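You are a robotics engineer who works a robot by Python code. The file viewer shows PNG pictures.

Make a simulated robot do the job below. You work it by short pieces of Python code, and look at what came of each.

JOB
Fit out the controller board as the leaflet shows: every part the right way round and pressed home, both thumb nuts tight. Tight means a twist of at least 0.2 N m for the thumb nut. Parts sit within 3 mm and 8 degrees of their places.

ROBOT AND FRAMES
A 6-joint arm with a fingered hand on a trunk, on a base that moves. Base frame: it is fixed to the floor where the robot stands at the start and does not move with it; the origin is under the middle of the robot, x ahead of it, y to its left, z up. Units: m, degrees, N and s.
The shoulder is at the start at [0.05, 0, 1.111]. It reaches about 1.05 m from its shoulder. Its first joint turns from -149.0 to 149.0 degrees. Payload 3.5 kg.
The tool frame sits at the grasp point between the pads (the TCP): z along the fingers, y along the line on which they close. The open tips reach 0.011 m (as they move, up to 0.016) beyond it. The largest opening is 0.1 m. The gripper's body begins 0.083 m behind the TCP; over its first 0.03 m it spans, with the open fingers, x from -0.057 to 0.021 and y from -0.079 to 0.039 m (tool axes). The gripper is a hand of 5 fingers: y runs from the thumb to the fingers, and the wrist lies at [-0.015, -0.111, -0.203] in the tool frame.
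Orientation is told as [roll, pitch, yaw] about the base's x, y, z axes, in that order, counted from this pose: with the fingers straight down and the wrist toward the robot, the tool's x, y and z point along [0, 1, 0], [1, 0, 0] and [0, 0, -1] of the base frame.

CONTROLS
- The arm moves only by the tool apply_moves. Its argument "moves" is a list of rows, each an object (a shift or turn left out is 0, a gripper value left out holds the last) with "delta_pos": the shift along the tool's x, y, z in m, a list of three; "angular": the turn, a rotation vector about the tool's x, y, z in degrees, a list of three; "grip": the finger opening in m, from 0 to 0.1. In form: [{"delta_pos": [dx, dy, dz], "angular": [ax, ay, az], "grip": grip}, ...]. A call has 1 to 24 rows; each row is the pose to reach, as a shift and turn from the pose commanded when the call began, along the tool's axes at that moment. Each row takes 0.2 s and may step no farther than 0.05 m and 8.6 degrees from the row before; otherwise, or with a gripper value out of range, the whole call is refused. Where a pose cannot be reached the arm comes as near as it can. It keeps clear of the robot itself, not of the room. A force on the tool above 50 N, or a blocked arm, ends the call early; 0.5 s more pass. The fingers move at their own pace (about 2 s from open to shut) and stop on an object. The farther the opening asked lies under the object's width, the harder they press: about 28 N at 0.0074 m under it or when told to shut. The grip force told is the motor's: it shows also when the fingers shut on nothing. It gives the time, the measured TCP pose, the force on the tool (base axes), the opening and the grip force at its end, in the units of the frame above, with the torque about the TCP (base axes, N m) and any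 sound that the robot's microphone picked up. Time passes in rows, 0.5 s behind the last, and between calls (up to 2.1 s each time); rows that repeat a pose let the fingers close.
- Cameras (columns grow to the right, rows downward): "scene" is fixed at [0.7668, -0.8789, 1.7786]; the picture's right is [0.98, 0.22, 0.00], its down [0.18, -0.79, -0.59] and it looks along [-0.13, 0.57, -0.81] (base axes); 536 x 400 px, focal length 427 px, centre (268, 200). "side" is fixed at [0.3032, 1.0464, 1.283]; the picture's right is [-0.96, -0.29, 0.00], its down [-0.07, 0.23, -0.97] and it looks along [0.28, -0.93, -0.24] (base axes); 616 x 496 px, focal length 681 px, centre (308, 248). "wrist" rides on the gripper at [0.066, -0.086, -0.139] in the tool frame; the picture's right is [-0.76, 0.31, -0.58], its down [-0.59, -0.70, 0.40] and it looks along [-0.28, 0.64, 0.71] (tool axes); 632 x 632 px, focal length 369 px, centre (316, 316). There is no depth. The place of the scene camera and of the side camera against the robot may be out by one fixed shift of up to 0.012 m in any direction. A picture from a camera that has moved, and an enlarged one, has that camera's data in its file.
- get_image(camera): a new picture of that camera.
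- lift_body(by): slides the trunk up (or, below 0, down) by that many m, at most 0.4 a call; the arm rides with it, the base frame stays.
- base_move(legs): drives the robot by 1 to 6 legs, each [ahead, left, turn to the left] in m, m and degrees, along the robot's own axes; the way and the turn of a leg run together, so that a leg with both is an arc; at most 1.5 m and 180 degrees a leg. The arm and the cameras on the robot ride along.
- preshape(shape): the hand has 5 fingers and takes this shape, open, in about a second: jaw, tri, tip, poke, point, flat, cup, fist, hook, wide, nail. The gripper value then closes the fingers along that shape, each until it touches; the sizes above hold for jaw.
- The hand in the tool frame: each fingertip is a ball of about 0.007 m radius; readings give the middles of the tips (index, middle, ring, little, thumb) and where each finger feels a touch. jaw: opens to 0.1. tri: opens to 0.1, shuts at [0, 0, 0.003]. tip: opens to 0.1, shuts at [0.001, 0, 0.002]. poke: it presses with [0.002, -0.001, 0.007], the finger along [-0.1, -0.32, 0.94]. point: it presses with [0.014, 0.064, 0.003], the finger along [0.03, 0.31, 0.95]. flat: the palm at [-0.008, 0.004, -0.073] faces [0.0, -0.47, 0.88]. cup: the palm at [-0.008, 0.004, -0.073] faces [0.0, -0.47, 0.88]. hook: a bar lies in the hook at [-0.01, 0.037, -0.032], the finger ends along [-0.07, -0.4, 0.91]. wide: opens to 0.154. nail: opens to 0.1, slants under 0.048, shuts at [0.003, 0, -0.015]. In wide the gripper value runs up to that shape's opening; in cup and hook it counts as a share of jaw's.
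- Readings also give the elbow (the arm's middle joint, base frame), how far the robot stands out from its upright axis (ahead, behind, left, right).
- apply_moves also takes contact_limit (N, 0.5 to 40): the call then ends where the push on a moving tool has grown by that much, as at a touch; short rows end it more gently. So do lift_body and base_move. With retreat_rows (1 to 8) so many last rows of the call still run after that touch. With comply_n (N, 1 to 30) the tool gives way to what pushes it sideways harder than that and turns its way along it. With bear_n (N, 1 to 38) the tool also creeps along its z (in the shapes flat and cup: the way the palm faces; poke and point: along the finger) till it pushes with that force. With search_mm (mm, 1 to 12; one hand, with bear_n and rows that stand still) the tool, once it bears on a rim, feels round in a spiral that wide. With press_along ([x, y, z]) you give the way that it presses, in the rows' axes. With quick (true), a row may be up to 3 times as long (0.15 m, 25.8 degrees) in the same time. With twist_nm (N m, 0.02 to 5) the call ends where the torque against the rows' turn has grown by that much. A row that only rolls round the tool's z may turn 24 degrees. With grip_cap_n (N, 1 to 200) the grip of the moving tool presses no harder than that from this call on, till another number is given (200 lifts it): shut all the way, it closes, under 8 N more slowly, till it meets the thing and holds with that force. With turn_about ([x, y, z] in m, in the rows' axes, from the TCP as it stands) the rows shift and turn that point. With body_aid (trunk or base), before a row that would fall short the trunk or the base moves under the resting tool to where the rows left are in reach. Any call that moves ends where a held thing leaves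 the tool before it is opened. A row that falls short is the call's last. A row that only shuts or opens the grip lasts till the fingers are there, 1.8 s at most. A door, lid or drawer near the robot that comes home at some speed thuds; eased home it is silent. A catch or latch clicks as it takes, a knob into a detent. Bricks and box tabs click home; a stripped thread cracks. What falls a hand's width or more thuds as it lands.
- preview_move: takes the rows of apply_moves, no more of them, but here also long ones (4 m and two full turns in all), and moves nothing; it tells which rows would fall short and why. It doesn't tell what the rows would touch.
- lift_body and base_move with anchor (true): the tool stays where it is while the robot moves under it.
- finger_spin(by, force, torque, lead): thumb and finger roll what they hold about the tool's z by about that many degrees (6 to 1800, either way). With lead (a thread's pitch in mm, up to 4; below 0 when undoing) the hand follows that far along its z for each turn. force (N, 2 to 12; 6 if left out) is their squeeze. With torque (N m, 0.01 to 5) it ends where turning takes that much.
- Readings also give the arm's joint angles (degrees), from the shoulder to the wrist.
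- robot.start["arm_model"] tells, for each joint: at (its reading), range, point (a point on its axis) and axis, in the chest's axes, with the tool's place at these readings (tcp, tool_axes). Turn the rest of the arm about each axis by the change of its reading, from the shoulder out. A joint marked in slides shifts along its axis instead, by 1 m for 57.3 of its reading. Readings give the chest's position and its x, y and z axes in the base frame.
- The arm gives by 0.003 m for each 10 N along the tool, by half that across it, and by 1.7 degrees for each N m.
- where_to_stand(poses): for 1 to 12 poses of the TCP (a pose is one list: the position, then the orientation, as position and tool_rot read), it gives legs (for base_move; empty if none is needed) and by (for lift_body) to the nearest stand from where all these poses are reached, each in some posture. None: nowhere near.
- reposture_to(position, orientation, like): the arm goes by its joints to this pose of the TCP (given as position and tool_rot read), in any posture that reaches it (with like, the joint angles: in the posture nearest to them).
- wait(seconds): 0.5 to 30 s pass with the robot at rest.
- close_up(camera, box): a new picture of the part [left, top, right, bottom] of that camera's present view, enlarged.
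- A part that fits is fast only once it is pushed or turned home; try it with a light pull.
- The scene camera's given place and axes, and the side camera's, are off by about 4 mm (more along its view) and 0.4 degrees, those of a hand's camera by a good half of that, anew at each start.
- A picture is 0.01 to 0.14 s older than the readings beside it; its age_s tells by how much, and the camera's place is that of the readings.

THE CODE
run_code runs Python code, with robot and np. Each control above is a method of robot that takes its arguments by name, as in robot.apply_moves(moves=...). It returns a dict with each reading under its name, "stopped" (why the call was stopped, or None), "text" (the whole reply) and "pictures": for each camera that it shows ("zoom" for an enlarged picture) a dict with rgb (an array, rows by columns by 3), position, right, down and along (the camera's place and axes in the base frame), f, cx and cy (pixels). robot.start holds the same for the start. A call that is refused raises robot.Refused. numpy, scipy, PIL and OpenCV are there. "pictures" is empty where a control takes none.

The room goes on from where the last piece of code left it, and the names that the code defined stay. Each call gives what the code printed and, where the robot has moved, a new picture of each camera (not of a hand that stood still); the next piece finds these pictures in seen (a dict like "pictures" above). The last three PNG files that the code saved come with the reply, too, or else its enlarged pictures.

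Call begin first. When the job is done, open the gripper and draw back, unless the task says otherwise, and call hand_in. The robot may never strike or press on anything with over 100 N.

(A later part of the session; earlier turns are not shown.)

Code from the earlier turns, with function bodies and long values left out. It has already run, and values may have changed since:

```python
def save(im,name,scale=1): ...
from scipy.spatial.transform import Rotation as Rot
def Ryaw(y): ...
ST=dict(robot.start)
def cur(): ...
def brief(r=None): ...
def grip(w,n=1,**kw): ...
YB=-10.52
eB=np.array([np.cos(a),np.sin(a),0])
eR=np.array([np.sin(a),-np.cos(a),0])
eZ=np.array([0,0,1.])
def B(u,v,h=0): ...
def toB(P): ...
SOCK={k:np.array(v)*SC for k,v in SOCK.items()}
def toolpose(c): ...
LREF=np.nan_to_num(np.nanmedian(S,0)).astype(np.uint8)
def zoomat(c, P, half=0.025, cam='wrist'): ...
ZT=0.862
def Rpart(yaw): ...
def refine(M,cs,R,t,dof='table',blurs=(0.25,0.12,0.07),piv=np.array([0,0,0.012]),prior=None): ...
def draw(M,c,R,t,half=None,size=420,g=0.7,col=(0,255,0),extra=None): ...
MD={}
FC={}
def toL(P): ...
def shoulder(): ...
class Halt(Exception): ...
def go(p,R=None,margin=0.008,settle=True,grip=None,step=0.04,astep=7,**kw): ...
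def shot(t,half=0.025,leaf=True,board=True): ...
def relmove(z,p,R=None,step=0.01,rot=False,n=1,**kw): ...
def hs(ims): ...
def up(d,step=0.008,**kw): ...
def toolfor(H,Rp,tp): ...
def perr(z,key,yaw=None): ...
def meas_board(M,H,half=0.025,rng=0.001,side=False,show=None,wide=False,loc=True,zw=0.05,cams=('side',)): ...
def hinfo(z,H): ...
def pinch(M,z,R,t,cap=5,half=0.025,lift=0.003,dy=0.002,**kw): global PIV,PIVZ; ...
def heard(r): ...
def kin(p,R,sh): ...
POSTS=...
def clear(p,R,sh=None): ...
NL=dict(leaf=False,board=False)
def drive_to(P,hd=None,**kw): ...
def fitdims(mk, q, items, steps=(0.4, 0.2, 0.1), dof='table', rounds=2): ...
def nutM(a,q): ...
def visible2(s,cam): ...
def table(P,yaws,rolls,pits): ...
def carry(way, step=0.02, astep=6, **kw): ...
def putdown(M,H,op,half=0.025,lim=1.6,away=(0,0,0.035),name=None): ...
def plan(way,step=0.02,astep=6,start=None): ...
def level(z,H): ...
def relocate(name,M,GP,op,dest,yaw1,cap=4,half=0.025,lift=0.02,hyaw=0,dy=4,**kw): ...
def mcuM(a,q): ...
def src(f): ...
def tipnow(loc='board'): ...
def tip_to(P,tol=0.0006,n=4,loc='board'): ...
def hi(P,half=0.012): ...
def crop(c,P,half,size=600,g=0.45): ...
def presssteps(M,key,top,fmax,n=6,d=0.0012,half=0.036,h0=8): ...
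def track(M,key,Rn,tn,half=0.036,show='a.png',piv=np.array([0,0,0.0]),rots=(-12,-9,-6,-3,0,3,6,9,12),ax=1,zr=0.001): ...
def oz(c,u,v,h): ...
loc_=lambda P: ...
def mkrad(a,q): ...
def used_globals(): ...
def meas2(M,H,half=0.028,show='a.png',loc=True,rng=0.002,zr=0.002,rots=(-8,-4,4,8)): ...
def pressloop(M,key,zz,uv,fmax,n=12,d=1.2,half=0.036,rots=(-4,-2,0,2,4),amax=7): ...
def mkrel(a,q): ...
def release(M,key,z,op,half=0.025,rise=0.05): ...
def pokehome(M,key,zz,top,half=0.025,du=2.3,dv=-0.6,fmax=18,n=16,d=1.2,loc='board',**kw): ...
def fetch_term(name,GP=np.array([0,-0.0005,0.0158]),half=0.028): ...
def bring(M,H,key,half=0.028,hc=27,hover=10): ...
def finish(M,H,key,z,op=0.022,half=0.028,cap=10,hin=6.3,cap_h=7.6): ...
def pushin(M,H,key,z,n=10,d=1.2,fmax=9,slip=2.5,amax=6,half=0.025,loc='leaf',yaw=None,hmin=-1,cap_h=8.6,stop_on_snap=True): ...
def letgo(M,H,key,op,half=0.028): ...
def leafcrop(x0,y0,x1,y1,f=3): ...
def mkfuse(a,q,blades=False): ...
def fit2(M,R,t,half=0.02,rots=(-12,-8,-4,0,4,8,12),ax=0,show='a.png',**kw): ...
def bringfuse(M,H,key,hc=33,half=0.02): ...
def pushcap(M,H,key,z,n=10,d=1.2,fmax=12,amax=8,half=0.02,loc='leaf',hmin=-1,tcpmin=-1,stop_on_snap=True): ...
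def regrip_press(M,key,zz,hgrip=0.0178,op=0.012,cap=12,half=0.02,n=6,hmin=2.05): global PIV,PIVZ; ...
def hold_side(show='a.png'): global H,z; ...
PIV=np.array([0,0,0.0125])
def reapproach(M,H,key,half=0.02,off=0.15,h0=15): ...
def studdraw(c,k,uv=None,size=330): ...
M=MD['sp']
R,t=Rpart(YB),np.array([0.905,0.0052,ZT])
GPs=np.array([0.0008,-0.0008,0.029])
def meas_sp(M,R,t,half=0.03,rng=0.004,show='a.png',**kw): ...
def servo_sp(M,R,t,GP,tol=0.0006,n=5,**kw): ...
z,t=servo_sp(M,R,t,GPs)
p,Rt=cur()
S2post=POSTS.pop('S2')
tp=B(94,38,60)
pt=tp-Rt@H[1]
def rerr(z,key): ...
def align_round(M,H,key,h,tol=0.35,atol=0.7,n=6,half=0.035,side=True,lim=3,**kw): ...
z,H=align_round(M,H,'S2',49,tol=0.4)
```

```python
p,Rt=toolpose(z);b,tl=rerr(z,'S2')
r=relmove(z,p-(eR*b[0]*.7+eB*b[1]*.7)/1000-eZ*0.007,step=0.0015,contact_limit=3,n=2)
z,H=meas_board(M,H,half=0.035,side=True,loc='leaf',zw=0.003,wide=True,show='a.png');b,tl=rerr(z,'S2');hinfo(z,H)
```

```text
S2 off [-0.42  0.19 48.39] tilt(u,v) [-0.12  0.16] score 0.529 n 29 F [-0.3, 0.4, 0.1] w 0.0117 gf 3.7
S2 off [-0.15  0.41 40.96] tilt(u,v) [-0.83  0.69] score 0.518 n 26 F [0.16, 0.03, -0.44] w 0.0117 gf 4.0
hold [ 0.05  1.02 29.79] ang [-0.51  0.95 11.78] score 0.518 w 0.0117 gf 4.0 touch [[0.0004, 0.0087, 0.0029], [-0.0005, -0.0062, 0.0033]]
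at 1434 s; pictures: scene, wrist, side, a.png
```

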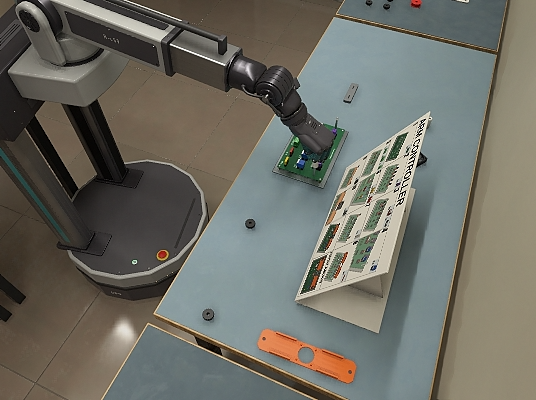

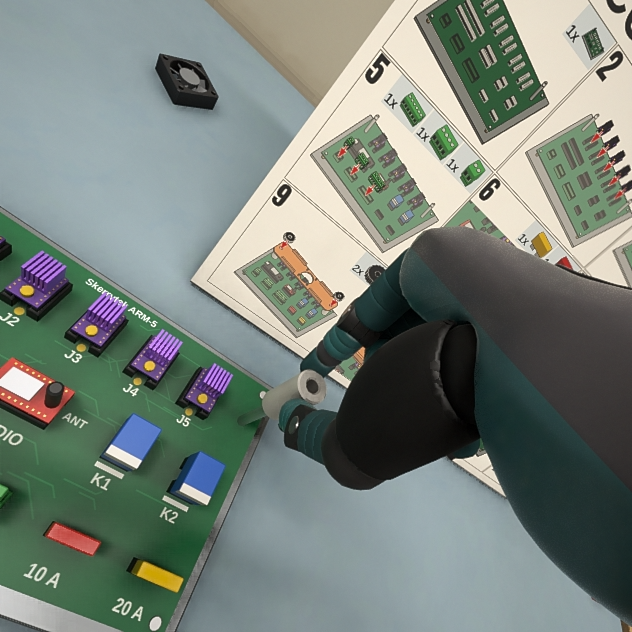

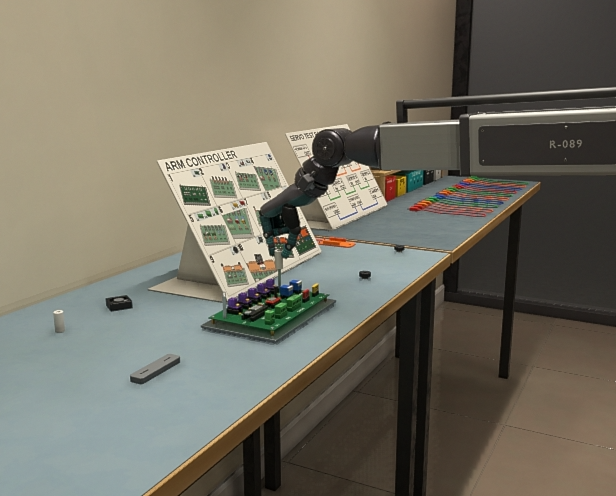

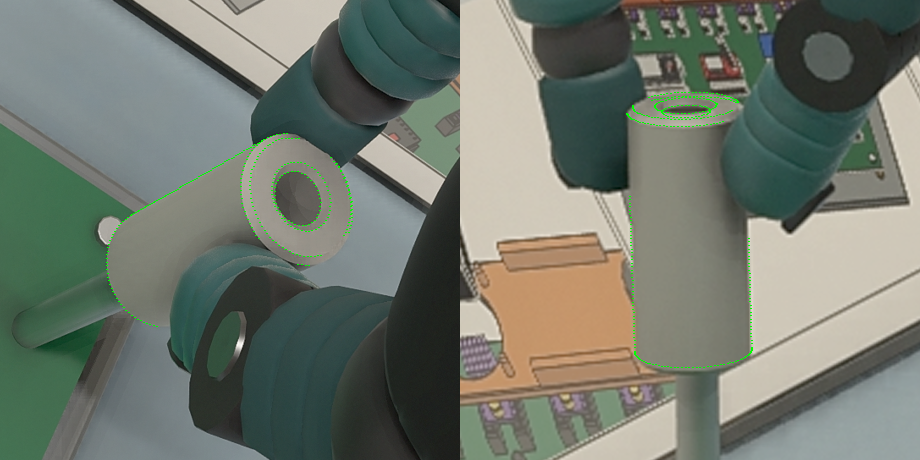

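```python
print({k:np.round(v,1).tolist() for k,v in SOCK.items()})
def slide(M,H,z,key,hs_,half=0.035,lim=3):
    for h in hs_:
        p,Rt=toolpose(z);b,tl=rerr(z,key);F=np.array(ST.get('mean force',[0,0,0]));Fl=np.array([F@eR,F@eB])
        pv=z['part'][1]+z['part'][0]@PIV;e=-(toB(pv)[:2]-SOCK[key])*0.7
        r=relmove(z,p+(eR*e[0]+eB*e[1]-eZ*(b[2]-h))/1000,step=0.002,contact_limit=lim,n=2)
        z,H=meas_board(M,H,half=half,side=True,loc='leaf',zw=0.003,wide=True,show='a.png');print('hold',(H[1]*1000).round(2),heard(r))
        if r['stopped']: break
    rerr(z,key);return z,H
z,H=slide(M,H,z,'S2',[30,18,8])
```

```text
{'J1': [-63.9, 37.9], 'J2': [-32.0, 37.9], 'J3': [0.0, 37.9], 'J4': [32.0, 37.9], 'J5': [63.9, 37.9], 'MCU': [-61.9, -4.0], 'RADIO': [-2.0, -4.0], 'K1': [45.9, -4.0], 'K2': [81.9, -4.0], 'T2': [-81.9, -43.9], 'T4': [-43.9, -43.9], 'T6': [2.0, -43.9], 'F10': [47.9, -43.9], 'F20': [85.9, -43.9], 'S1': [-93.9, 37.9], 'S2': [93.9, 37.9]}
S2 off [-0.15  0.41 40.96] tilt(u,v) [-0.83  0.69] score 0.518 n 26 F [0.16, 0.03, -0.44] w 0.0117 gf 4.0
hold [ 1.26  0.26 29.68] 
S2 off [-0.46 -0.07 30.73] tilt(u,v) [1.48 1.96] score 0.544 n 24 F [-0.93, 0.28, 0.37] w 0.0117 gf 4.2
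hold [-1.    0.37 29.58] 
S2 off [ 0.21 -0.28 18.26] tilt(u,v) [-1.84  1.16] score 0.53 n 23 F [-2.03, -1.22, 0.75] w 0.012 gf 4.3
hold [-0.34  0.92 29.51] 
S2 off [-0.55  0.05  9.21] tilt(u,v) [0.1  0.37] score 0.503 n 22 F [-2.37, -1.22, 1.1] w 0.0121 gf 4.1
at 1439 s; pictures: scene, wrist, side, a.png
```

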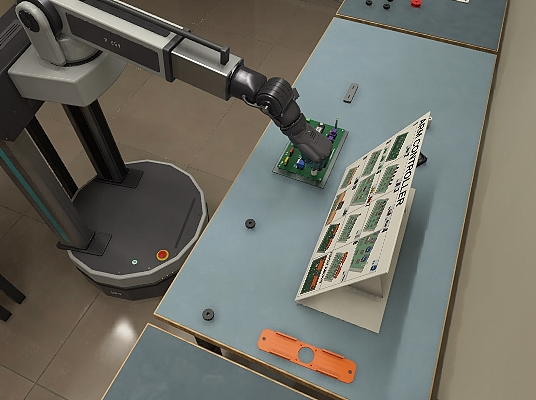

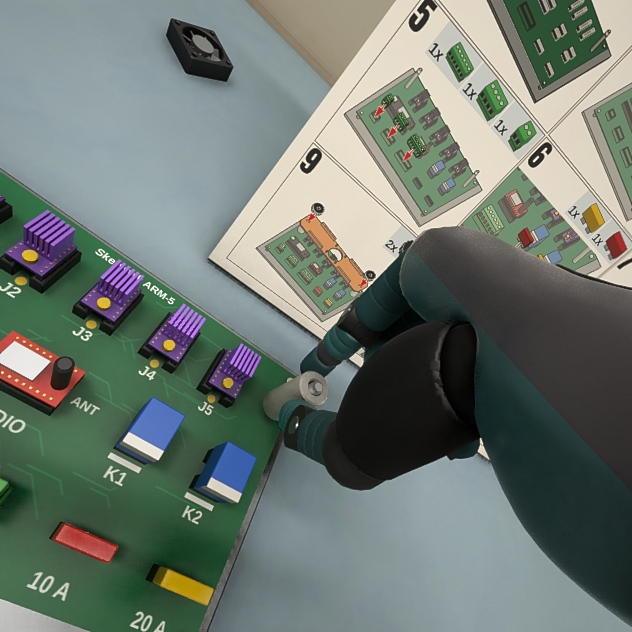

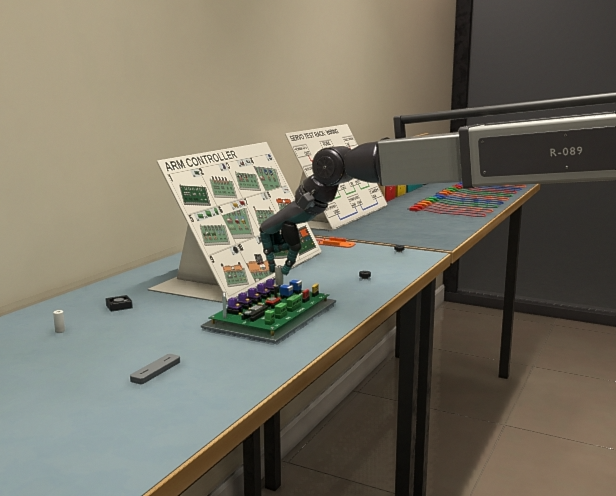

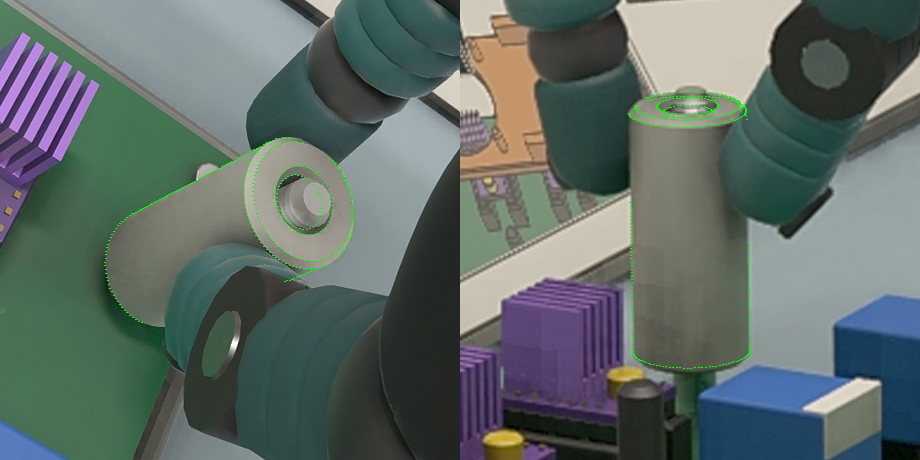

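```python
p,Rt=toolpose(z);F=np.array(ST['mean force'])
r=relmove(z,p+F*[0.00035,0.00035,0]-eZ*0.006,step=0.002,contact_limit=3,n=2);print(r.get('mean force'))
z,H=meas_board(M,H,half=0.035,side=True,loc='leaf',zw=0.003,wide=True,show='a.png');b,tl=rerr(z,'S2')
p,Rt=toolpose(z);F=np.array(ST['mean force'])
r=relmove(z,p+F*[0.0003,0.0003,0]-eZ*(b[2]+1.5)/1000,step=0.001,contact_limit=3,n=2);print(r.get('mean force'),heard(r))
z,H=meas_board(M,H,half=0.035,side=True,loc='leaf',zw=0.003,wide=True,show='a.png');b,tl=rerr(z,'S2');hinfo(z,H)
```

```text
[-2.11, -0.27, 0.15]
S2 off [-0.5   0.06  1.92] tilt(u,v) [0.23 0.45] score 0.494 n 22 F [-2.11, -0.27, 0.15] w 0.0122 gf 4.3
[-1.34, -0.08, 1.56] 
S2 off [-0.5   0.07  0.32] tilt(u,v) [0.37 0.48] score 0.454 n 21 F [-1.34, -0.08, 1.56] w 0.0123 gf 4.5
hold [ 0.53  1.52 29.17] ang [ 0.6   0.05 37.31] score 0.454 w 0.0123 gf 4.5 touch [[0.0014, 0.0096, 0.0026], [0.0009, -0.0058, 0.0027]]
at 1442 s; pictures: scene, wrist, side, a.png
```

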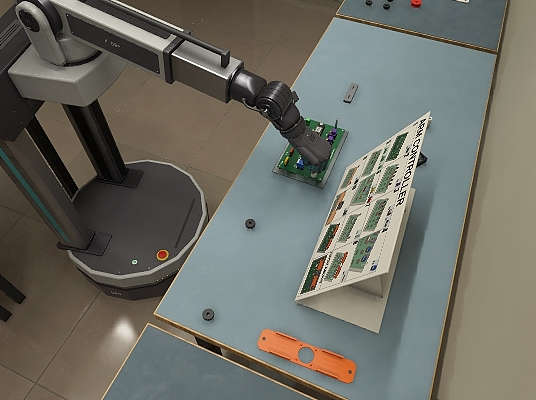

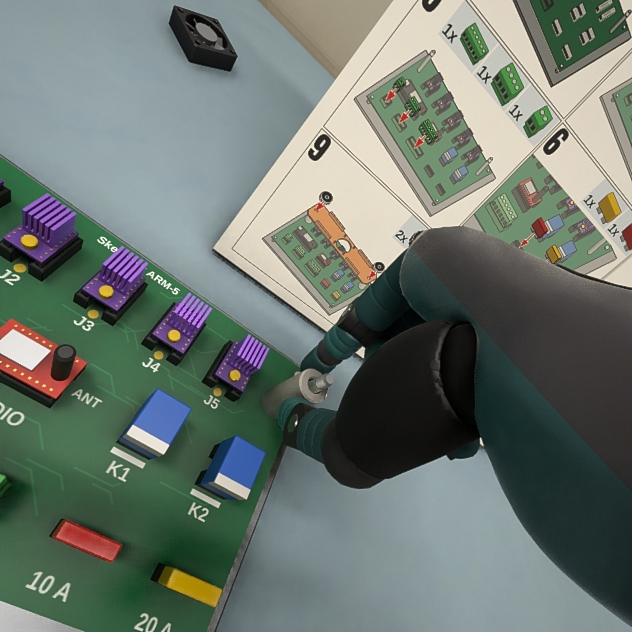

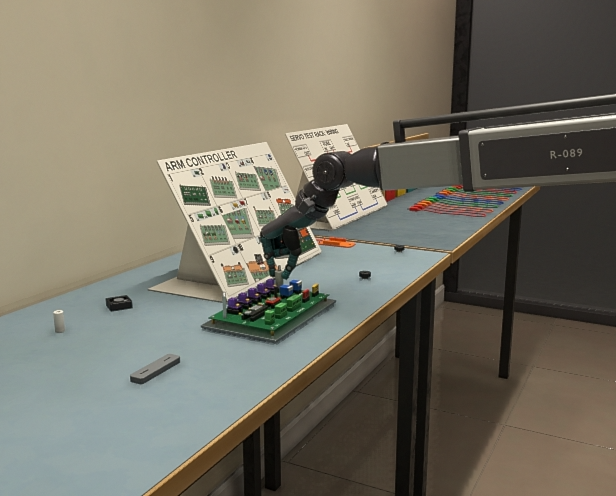

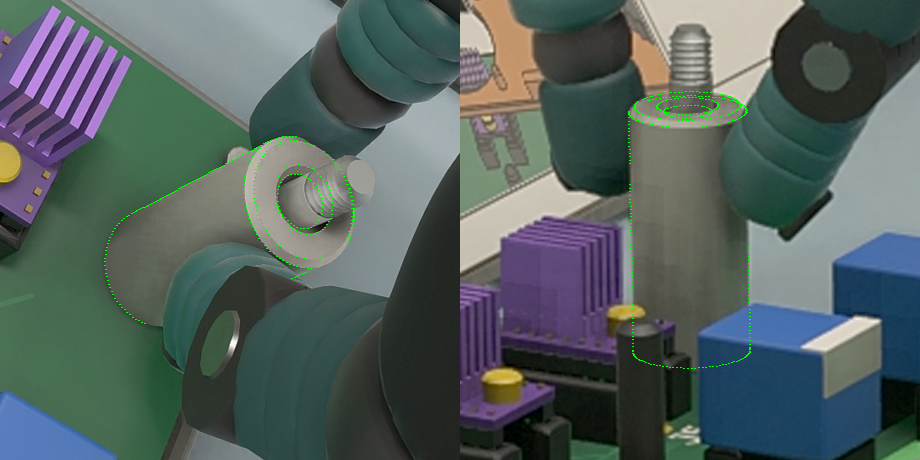

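```python
r=grip(0.022,2);print(r['width'],r.get('touch'),heard(r),r['wrist_force'])
r=up(0.012,0.004,contact_limit=3);print(r['stopped'])
if not r['stopped']:
    r=up(0.05,0.01,contact_limit=4);print(r['stopped'])
POSTS['S2']=(S2post[0],0.9295,0.008)
zz=shot(B(94,38,12),0.035);q=zoomat(FC['side'],B(94,38,22),0.035,'side')
Rn,tn,s=refine(M,[zz,q],Rpart(YB),B(94,38,0),'xyz');print(toB(tn),s)
save(hs([draw(M,c,Rn,tn,size=460,half=32) for c in (zz,q)]),'a.png')
```

```text
0.0211 None  [-0.1, -0.5, 0.0]
None
None
[93.6592 38.2872  0.479 ] 0.45486008017233237
at 1447 s; pictures: scene, wrist, side, a.png
```

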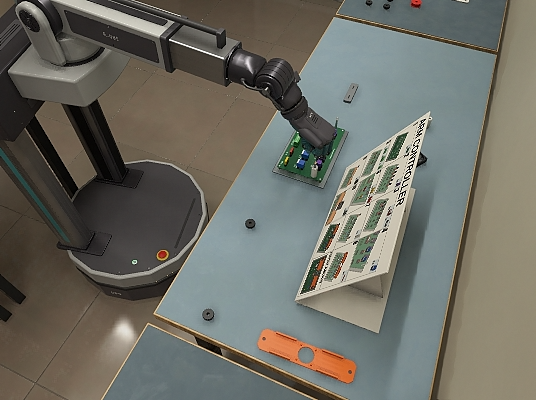

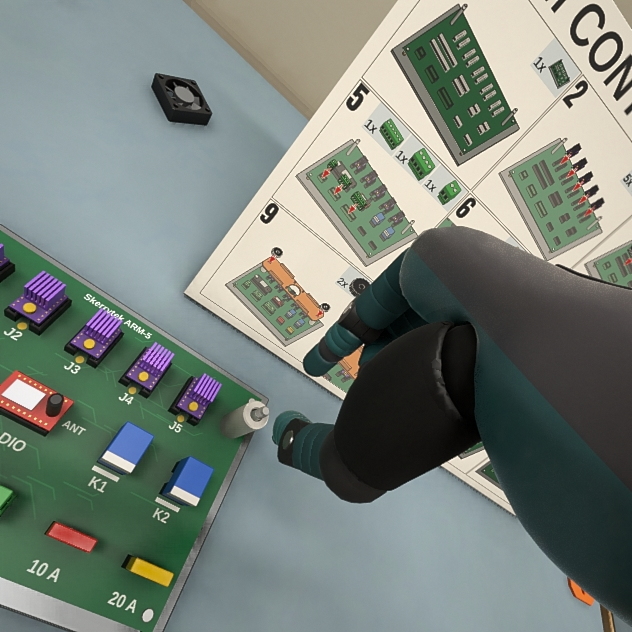

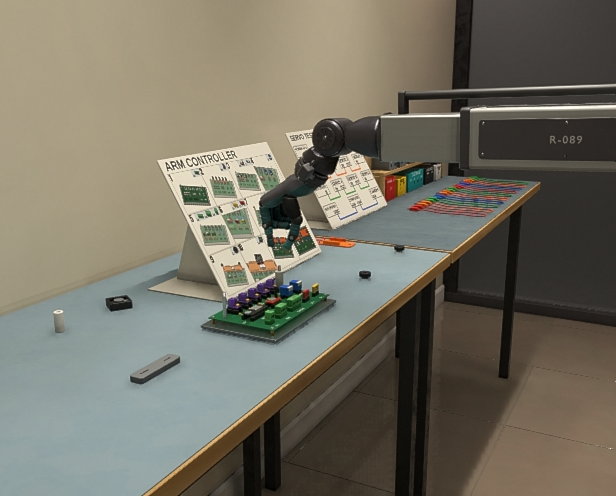

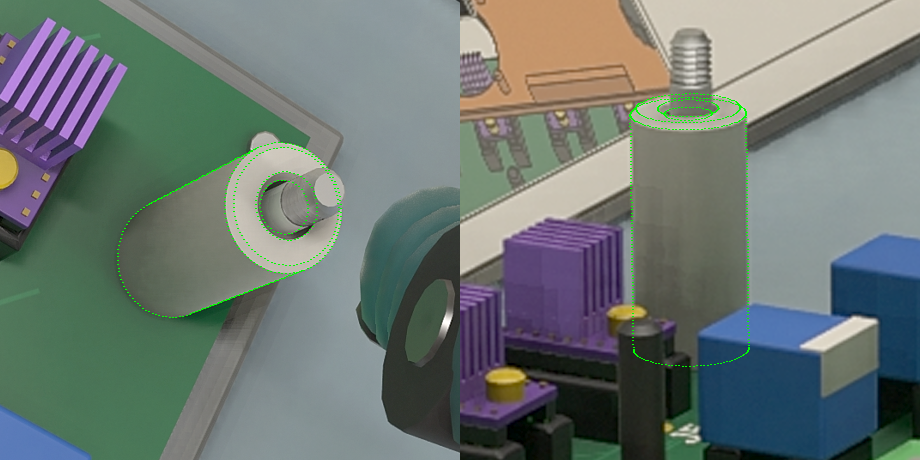

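```python
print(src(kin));print(toL(np.array([0.09,0.103,0])),toL(np.array([0.079,0.103,0])))
go([0.76,0.01,0.985],Ryaw(-5))
drive_to((0.09,0.11),0)
for P,y in (([1.029,0.138,0.892],0),([1.029,0.138,0.975],0),([0.7646,0.0436,0.975],-10),([0.7646,0.0436,0.91],-10)):
    print(P,kin(np.array(P),Ryaw(y)),clear(np.array(P),Ryaw(y)))
```

```text
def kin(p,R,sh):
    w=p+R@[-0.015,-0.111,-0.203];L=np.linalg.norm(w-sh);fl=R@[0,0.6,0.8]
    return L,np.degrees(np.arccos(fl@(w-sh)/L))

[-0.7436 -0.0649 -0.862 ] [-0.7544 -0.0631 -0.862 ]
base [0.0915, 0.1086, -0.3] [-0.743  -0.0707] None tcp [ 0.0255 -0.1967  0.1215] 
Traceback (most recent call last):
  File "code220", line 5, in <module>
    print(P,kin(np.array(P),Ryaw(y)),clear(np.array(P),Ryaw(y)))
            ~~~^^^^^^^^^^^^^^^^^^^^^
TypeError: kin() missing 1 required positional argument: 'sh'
at 1451 s; pictures: scene, wrist, side
```

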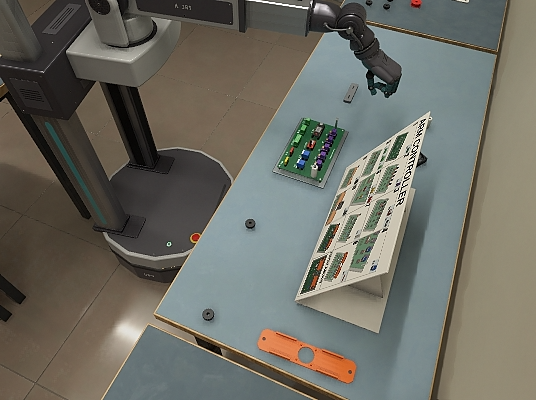

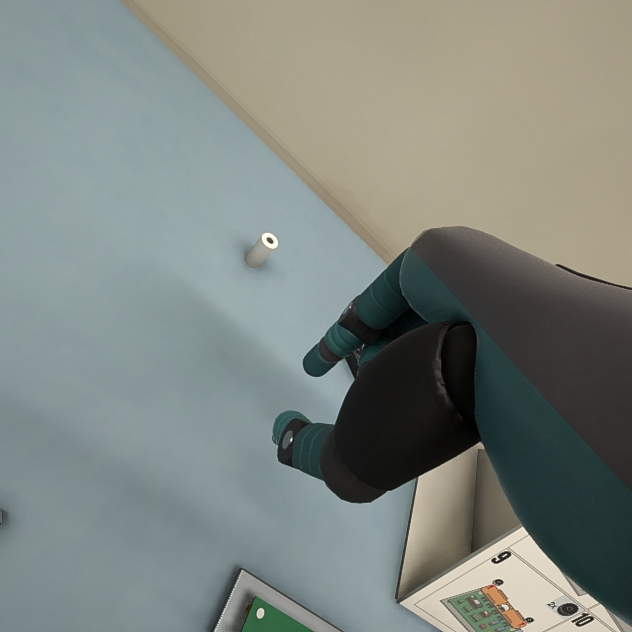

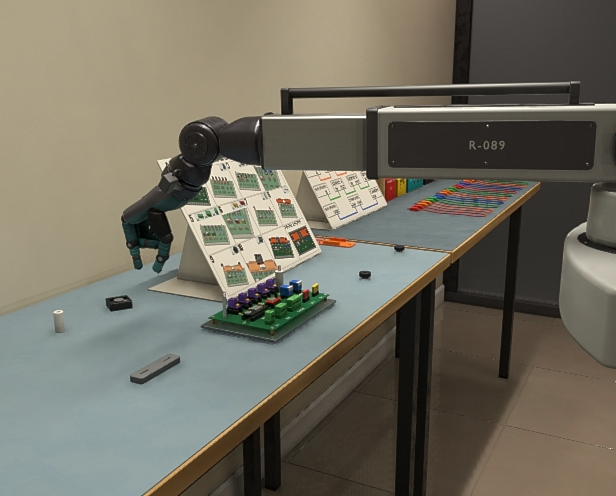

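```python
for P,y in (([1.029,0.138,0.892],0),([1.029,0.138,0.975],0),([0.7646,0.0436,0.975],-10),([0.7646,0.0436,0.91],-10)):
    print(P,kin(np.array(P),Ryaw(y),shoulder()))
M=MD['sp'];R=Rpart(-10.5);t=np.array([1.029,0.138,ZT])
go(t+[0,0,0.062],Ryaw(-10.5),grip=0.032,step=0.02)
NL
z,t=meas_sp(M,R,t,half=0.035,rng=0.008,**NL);print(t,z['score'])
```

```text
[1.029, 0.138, 0.892] (np.float64(0.7820290529021827), np.float64(45.30319247515871))
[1.029, 0.138, 0.975] (np.float64(0.7750883721764151), np.float64(51.39221517393666))
[0.7646, 0.0436, 0.975] (np.float64(0.5134372103409265), np.float64(50.56418483994199))
[0.7646, 0.0436, 0.91] (np.float64(0.5204915354380634), np.float64(43.40540854748937))
[1.0286 0.1344 0.862 ] 0.4943085561271656
at 1453 s; pictures: scene, wrist, side, a.png
```

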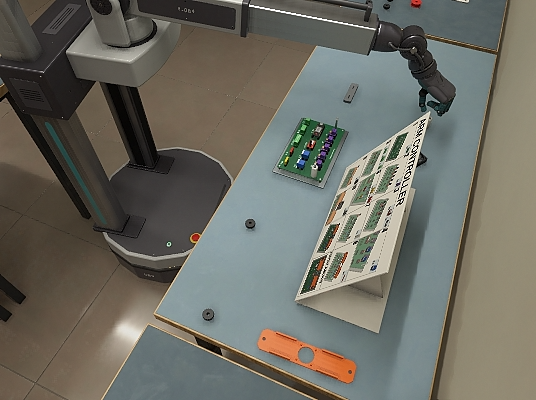

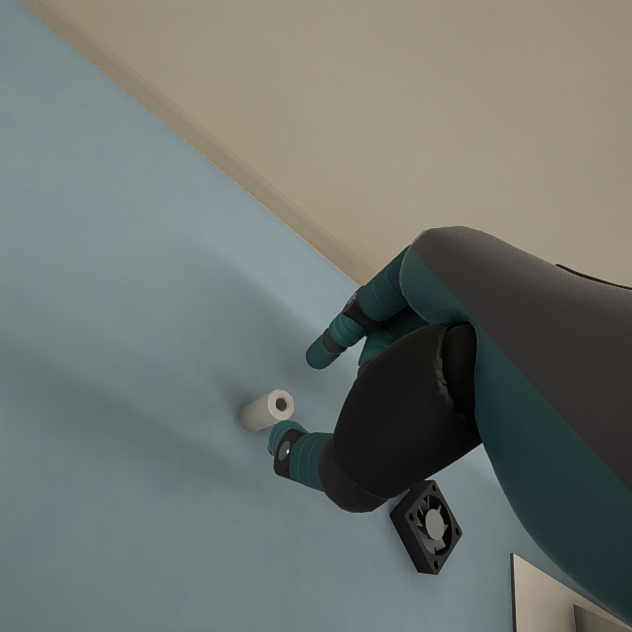

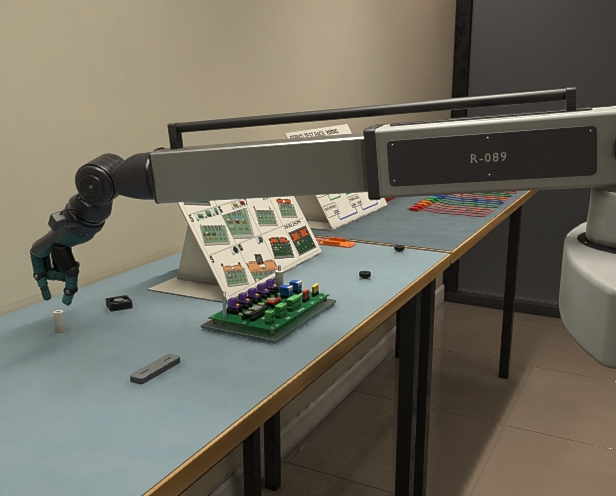

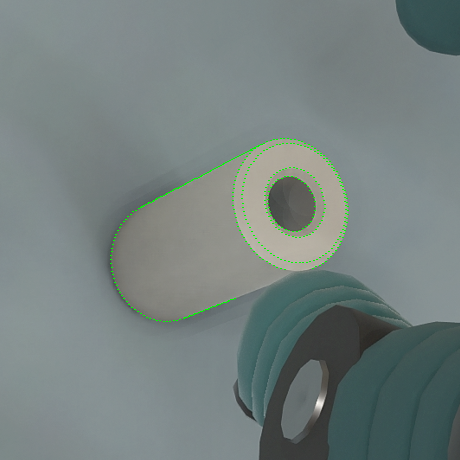

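```python
POSTS.pop('sp1',None)
z,t=servo_sp(M,R,t,np.array(GPs)+[0,0,0.018],tol=0.0012,**NL)
z,t=servo_sp(M,R,t,np.array(GPs),tol=0.0007,**NL)
q=zoomat(FC['side'],t+[0,0,0.02],0.035,'side');q['caps']=z['caps']
save(hs([draw(M,c,R,t,size=460,half=32) for c in (z,q)]),'a.png')
```

```text
servo rest [-0.13  1.1   0.55] [1.0277 0.1348 0.862 ] 0.46 0
servo rest [ 0.43 -0.31 -0.17] [1.0305 0.1352 0.862 ] 0.47 0
at 1457 s; pictures: scene, wrist, side, a.png
```

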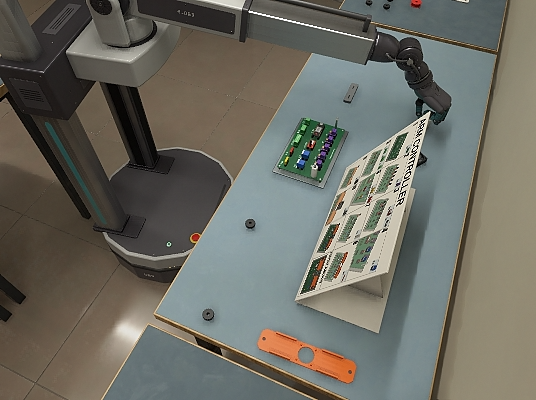

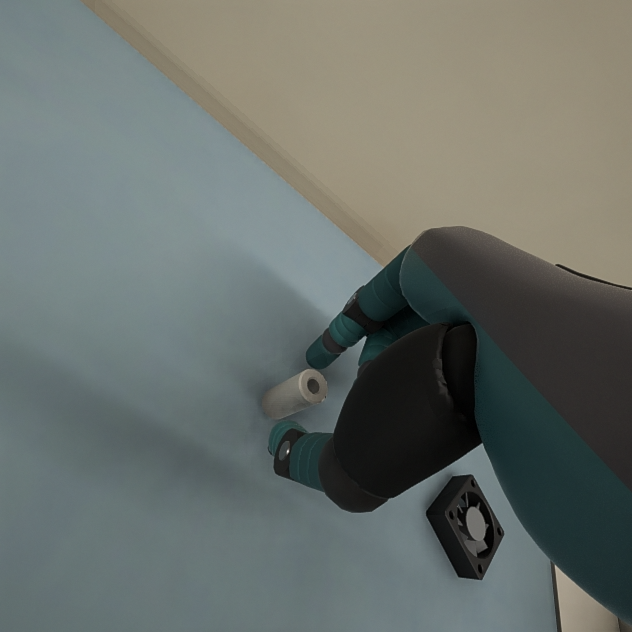

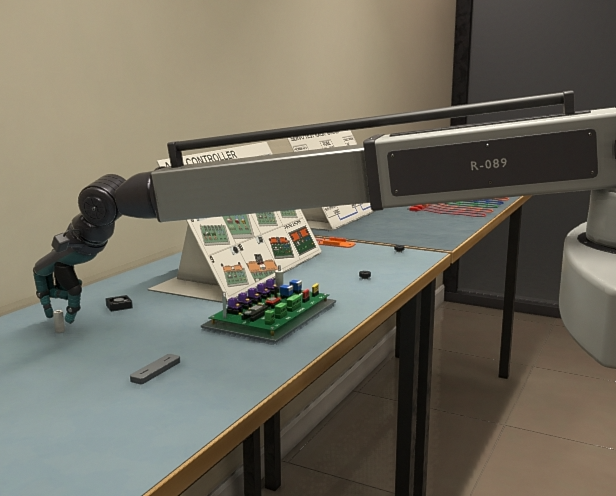

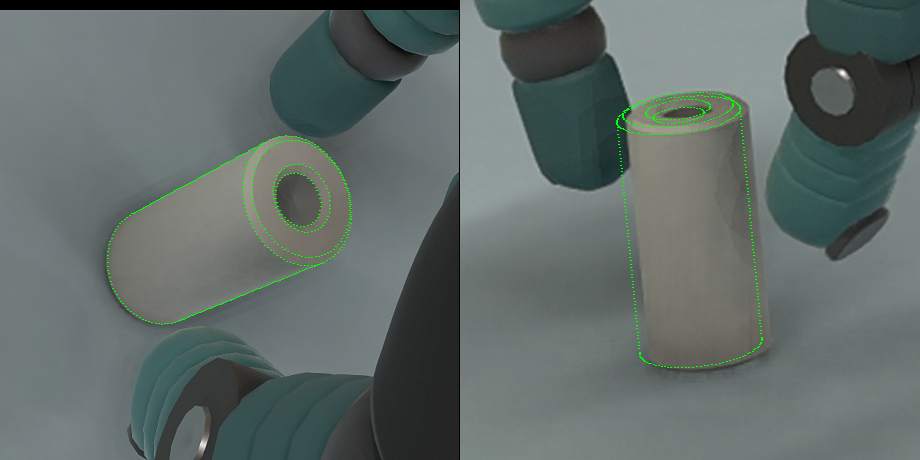

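```python
z,H=pinch(M,z,R,t,cap=4,dy=0.001,half=0.03)
if not(0.009<ST['width']<0.017 and z['score']>0.35 and abs(H[1][0])<0.003): raise Halt('check hold')
up(0.024,0.006);print(ST['width'],ST['grasp_force'])
p,Rt=cur();go([p[0],p[1],0.974],step=0.01)
S1post=POSTS.pop('S1')
tp=B(-94,38,60);pt=tp-Rt@H[1]
carry([(pt,None)],step=0.012)
z,H=meas2(M,H,half=0.035,loc='leaf');rerr(z,'S1');hinfo(z,H)
```

```text
hold [ 0.82  2.46 29.07] ang [  0.44   1.05 -14.38] score 0.513 w 0.0132 gf 3.9 touch [[0.0016, 0.0118, 0.0025], [0.0015, -0.0048, 0.0029]]
0.0132 4.0
S1 off [ 0.68 -0.65 61.14] tilt(u,v) [-0.01  1.6 ] score 0.555 n 11 F [0.07, 0.05, -0.12] w 0.0161 gf 4.1
hold [ 1.    1.9  27.89] ang [ -0.15   1.59 -15.69] score 0.555 w 0.0161 gf 4.1 touch [[0.001, 0.0109, 0.0027], [0.0009, -0.0051, 0.0029]]
at 1470 s; pictures: scene, wrist, side, a.png
```

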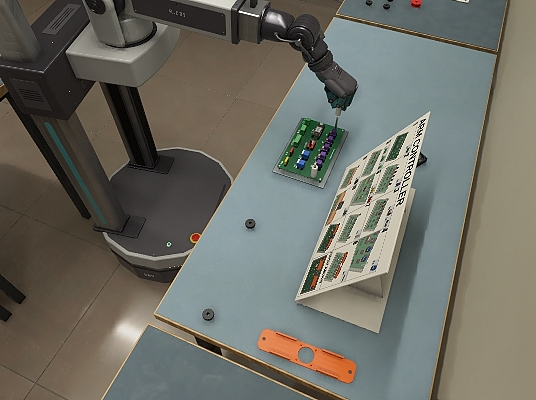

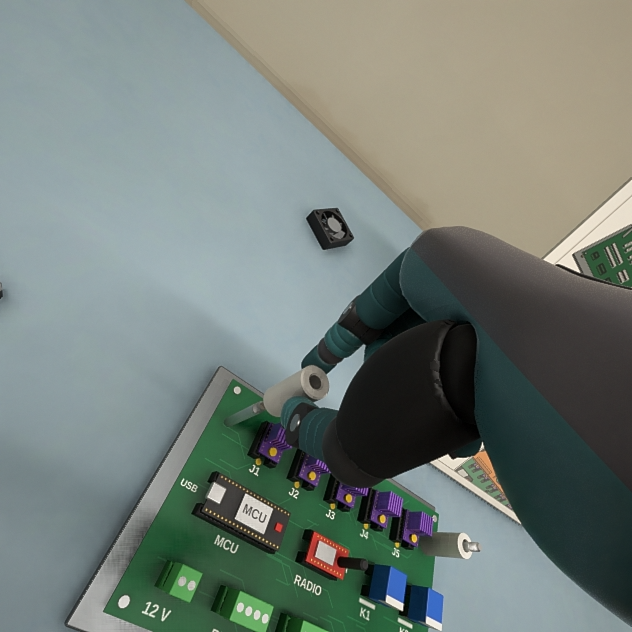

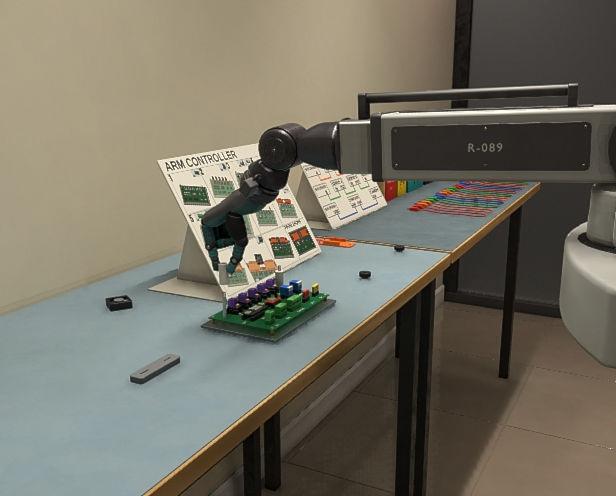

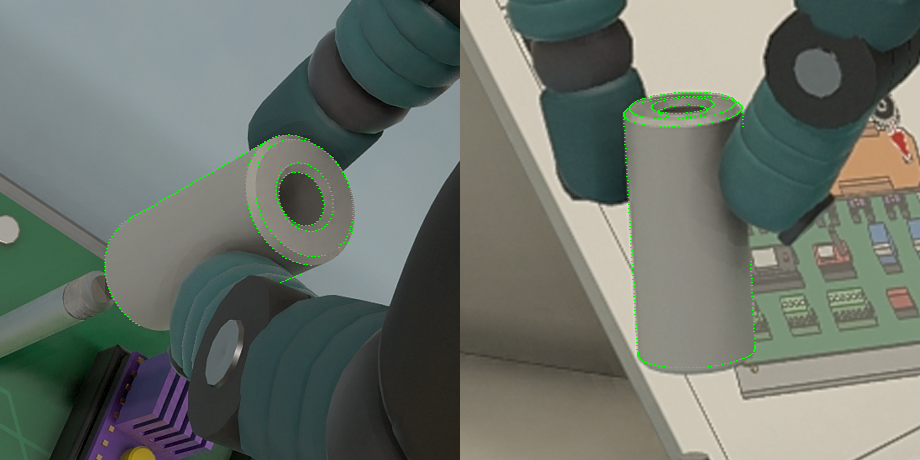

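```python
print(ST['fingertips'])
z,H=align_round(M,H,'S1',52,tol=0.6)
z,H=align_round(M,H,'S1',49,tol=0.55,atol=1.2,n=4)
p,Rt=toolpose(z);b,tl=rerr(z,'S1')
if abs(b[:2]).max()<1.0:
    r=relmove(z,p-(eR*b[0]*.7+eB*b[1]*.7)/1000-eZ*0.007,step=0.0015,contact_limit=3,n=2)
    z,H=meas_board(M,H,half=0.035,side=True,loc='leaf',zw=0.003,wide=True,show='a.png');b,tl=rerr(z,'S1');hinfo(z,H)
```

```text
[[0.0, 0.0169, 0.0033], [-0.008, -0.0149, -0.0446], [-0.0226, -0.018, -0.0505], [-0.0321, -0.017, -0.0579], [0.0006, -0.0114, 0.0038]]
S1 off [ 0.68 -0.66 61.17] tilt(u,v) [-0.03  1.58] score 0.558 n 11 F [0.07, 0.05, -0.12] w 0.0161 gf 4.1
S1 off [-0.24 -0.28 52.65] tilt(u,v) [ 0.1  -0.06] score 0.548 n 9 F [0.4, -0.2, 0.1] w 0.0161 gf 3.6
S1 off [-0.25 -0.27 52.63] tilt(u,v) [ 0.13 -0.04] score 0.548 n 9 F [0.4, -0.2, 0.1] w 0.0161 gf 3.6
S1 off [-0.07  0.4  48.82] tilt(u,v) [ 0.08 -0.07] score 0.556 n 9 F [0.0, -0.3, -0.6] w 0.0161 gf 4.2
S1 off [-0.07  0.4  48.82] tilt(u,v) [ 0.08 -0.07] score 0.556 n 9 F [0.0, -0.3, -0.6] w 0.0161 gf 4.2
S1 off [ 0.15  0.25 42.47] tilt(u,v) [1.32 0.1 ] score 0.56 n 9 F [-0.31, -0.03, -0.35] w 0.0166 gf 3.6
hold [ 1.62  1.76 27.88] ang [  1.32   0.17 -13.41] score 0.56 w 0.0166 gf 3.6 touch [[0.0013, 0.0108, 0.0035], [0.0015, -0.0056, 0.0029]]
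at 1472 s; pictures: scene, wrist, side, a.png
```

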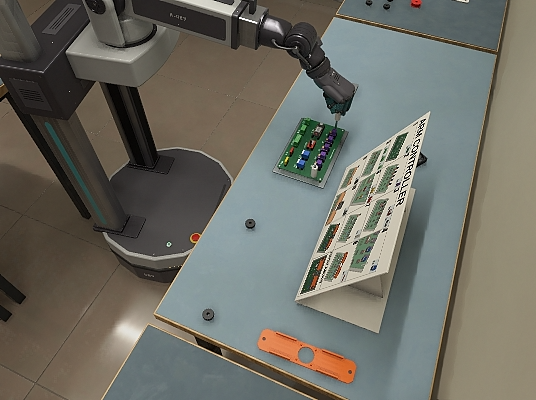

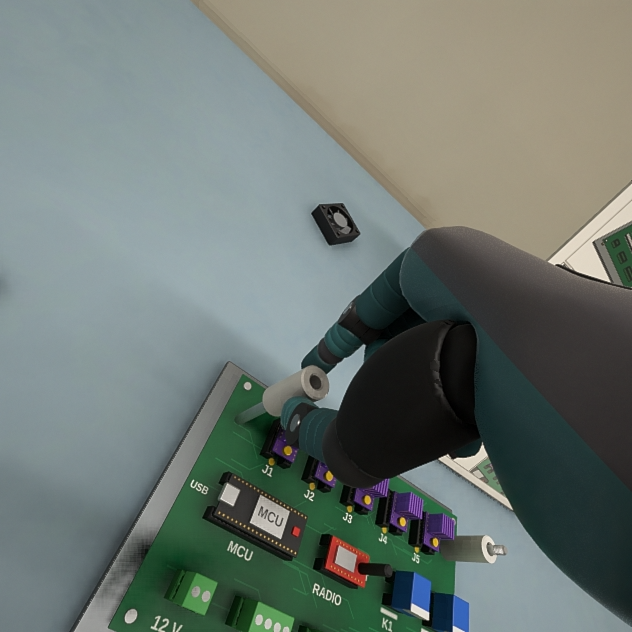

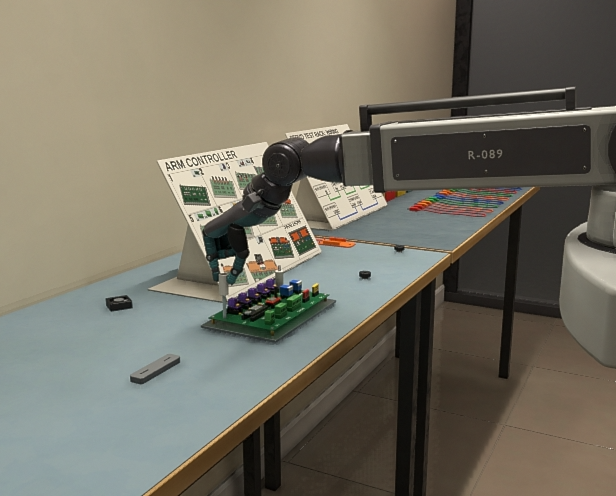

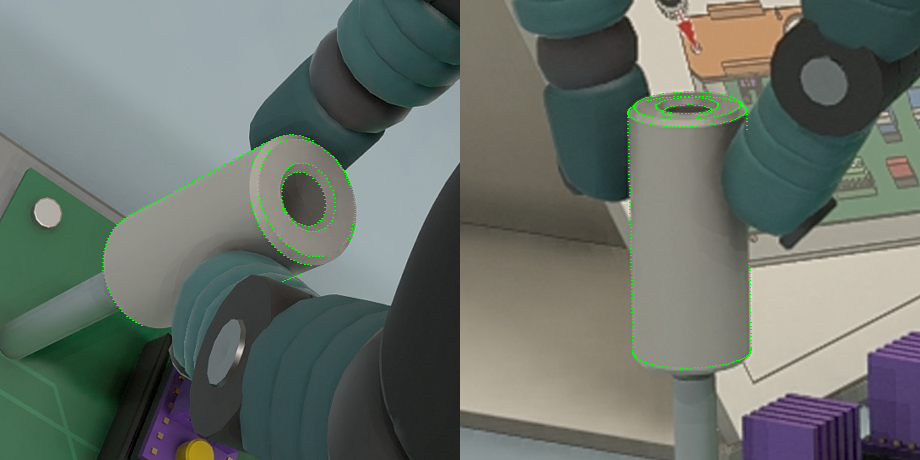

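```python
z,H=slide(M,H,z,'S1',[30,18,9])
for hh in (3,-1.0):
    b,tl=rerr(z,'S1');p,Rt=toolpose(z);F=np.array(ST.get('mean force',[0,0,0]))
    r=relmove(z,p+F*[0.0003,0.0003,0]-eZ*(b[2]-hh)/1000,step=0.0015,contact_limit=3,n=2);print(r.get('mean force'),heard(r))
    z,H=meas_board(M,H,half=0.035,side=True,loc='leaf',zw=0.003,wide=True,show='a.png')
    if r['stopped']: break
b,tl=rerr(z,'S1');hinfo(z,H)
```

```text
S1 off [ 0.15  0.25 42.47] tilt(u,v) [1.32 0.1 ] score 0.56 n 9 F [-0.31, -0.03, -0.35] w 0.0166 gf 3.6
hold [-0.88  0.6  27.89] 
S1 off [ 0.22 -0.17 30.08] tilt(u,v) [-2.86  2.08] score 0.574 n 9 F [-0.96, -0.32, 0.9] w 0.0175 gf 4.0
hold [-0.17  0.92 27.63] 
S1 off [ 0.21 -0.36 18.13] tilt(u,v) [-1.62  1.39] score 0.59 n 9 F [-0.83, -1.05, 0.73] w 0.018 gf 4.2
hold [ 1.12  0.79 28.08] 
S1 off [0.04 0.2  8.62] tilt(u,v) [0.31 0.34] score 0.563 n 9 F [-0.64, 0.3, 0.09] w 0.0171 gf 3.9
S1 off [0.04 0.2  8.62] tilt(u,v) [0.31 0.34] score 0.563 n 9 F [-0.64, 0.3, 0.09] w 0.0171 gf 3.9
[-1.09, 0.46, -0.13] 
S1 off [-0.28  0.23  3.21] tilt(u,v) [0.27 0.36] score 0.564 n 9 F [-1.09, 0.46, -0.13] w 0.0169 gf 3.7
STOP stopped in row 5: the force on the tool changed by as much as was asked; the commanded pose now lies on the row's line, as far along as the tool got
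[-0.99, -0.31, 2.69] 
S1 off [-0.34  0.19  0.24] tilt(u,v) [0.26 0.31] score 0.554 n 9 F [-0.99, -0.31, 2.69] w 0.0165 gf 4.1
hold [ 0.52  1.25 27.72] ang [  0.18   0.35 -23.24] score 0.554 w 0.0165 gf 4.1 touch [[-0.0003, 0.0102, 0.0028], [-0.0002, -0.0058, 0.0023]]
at 1481 s; pictures: scene, wrist, side, a.png
```

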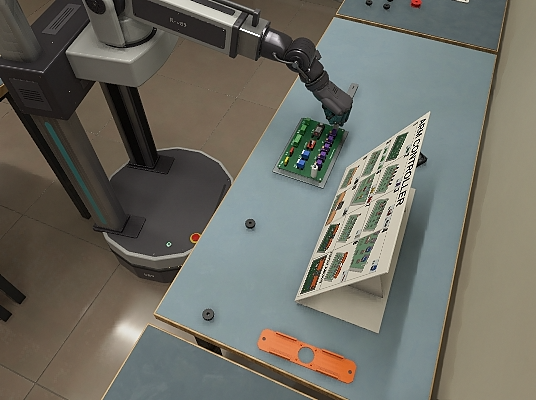

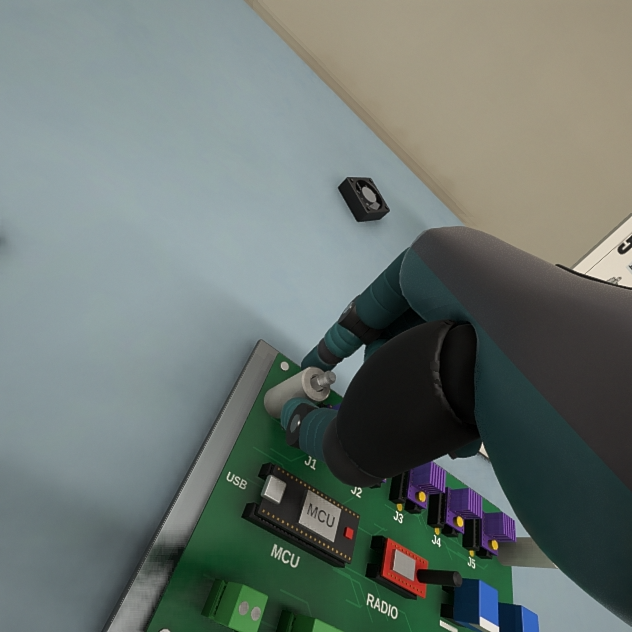

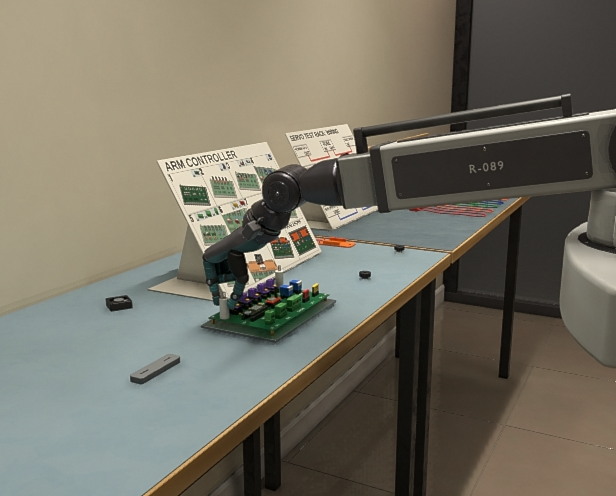

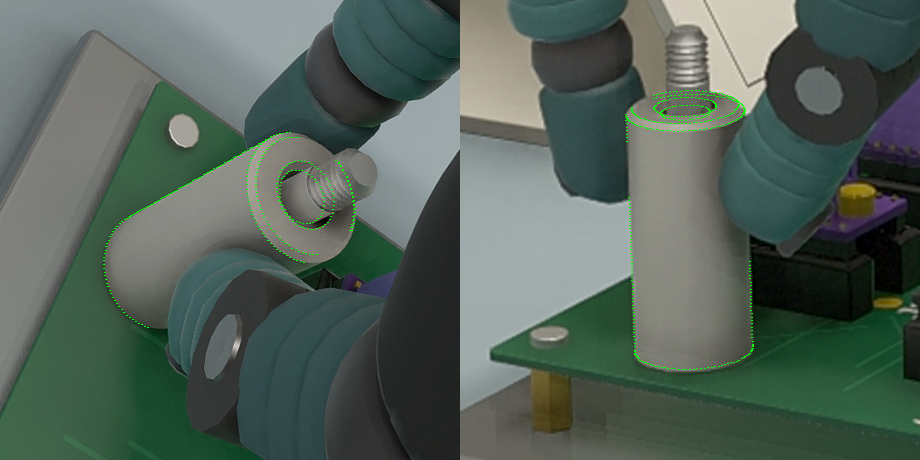

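```python
r=grip(0.025,2);print(r['width'],r.get('touch'),heard(r),r['wrist_force'])
r=up(0.012,0.004,contact_limit=3);print(r['stopped'])
if not r['stopped']:
    r=up(0.06,0.01,contact_limit=4);print(r['stopped'])
POSTS['S1']=(S1post[0],0.9295,0.008)
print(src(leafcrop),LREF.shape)
save(LREF,'a.png')
zb=zoomat(FC['scene'],np.array([0.79,-0.61,ZT]),0.13,'scene');save(zb['rgb'],'b.png',2)
```

```text
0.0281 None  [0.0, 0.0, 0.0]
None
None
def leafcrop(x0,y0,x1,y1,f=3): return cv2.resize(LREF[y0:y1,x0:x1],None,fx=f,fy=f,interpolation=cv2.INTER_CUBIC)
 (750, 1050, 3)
at 1487 s; pictures: scene, wrist, side, a.png, b.png
```

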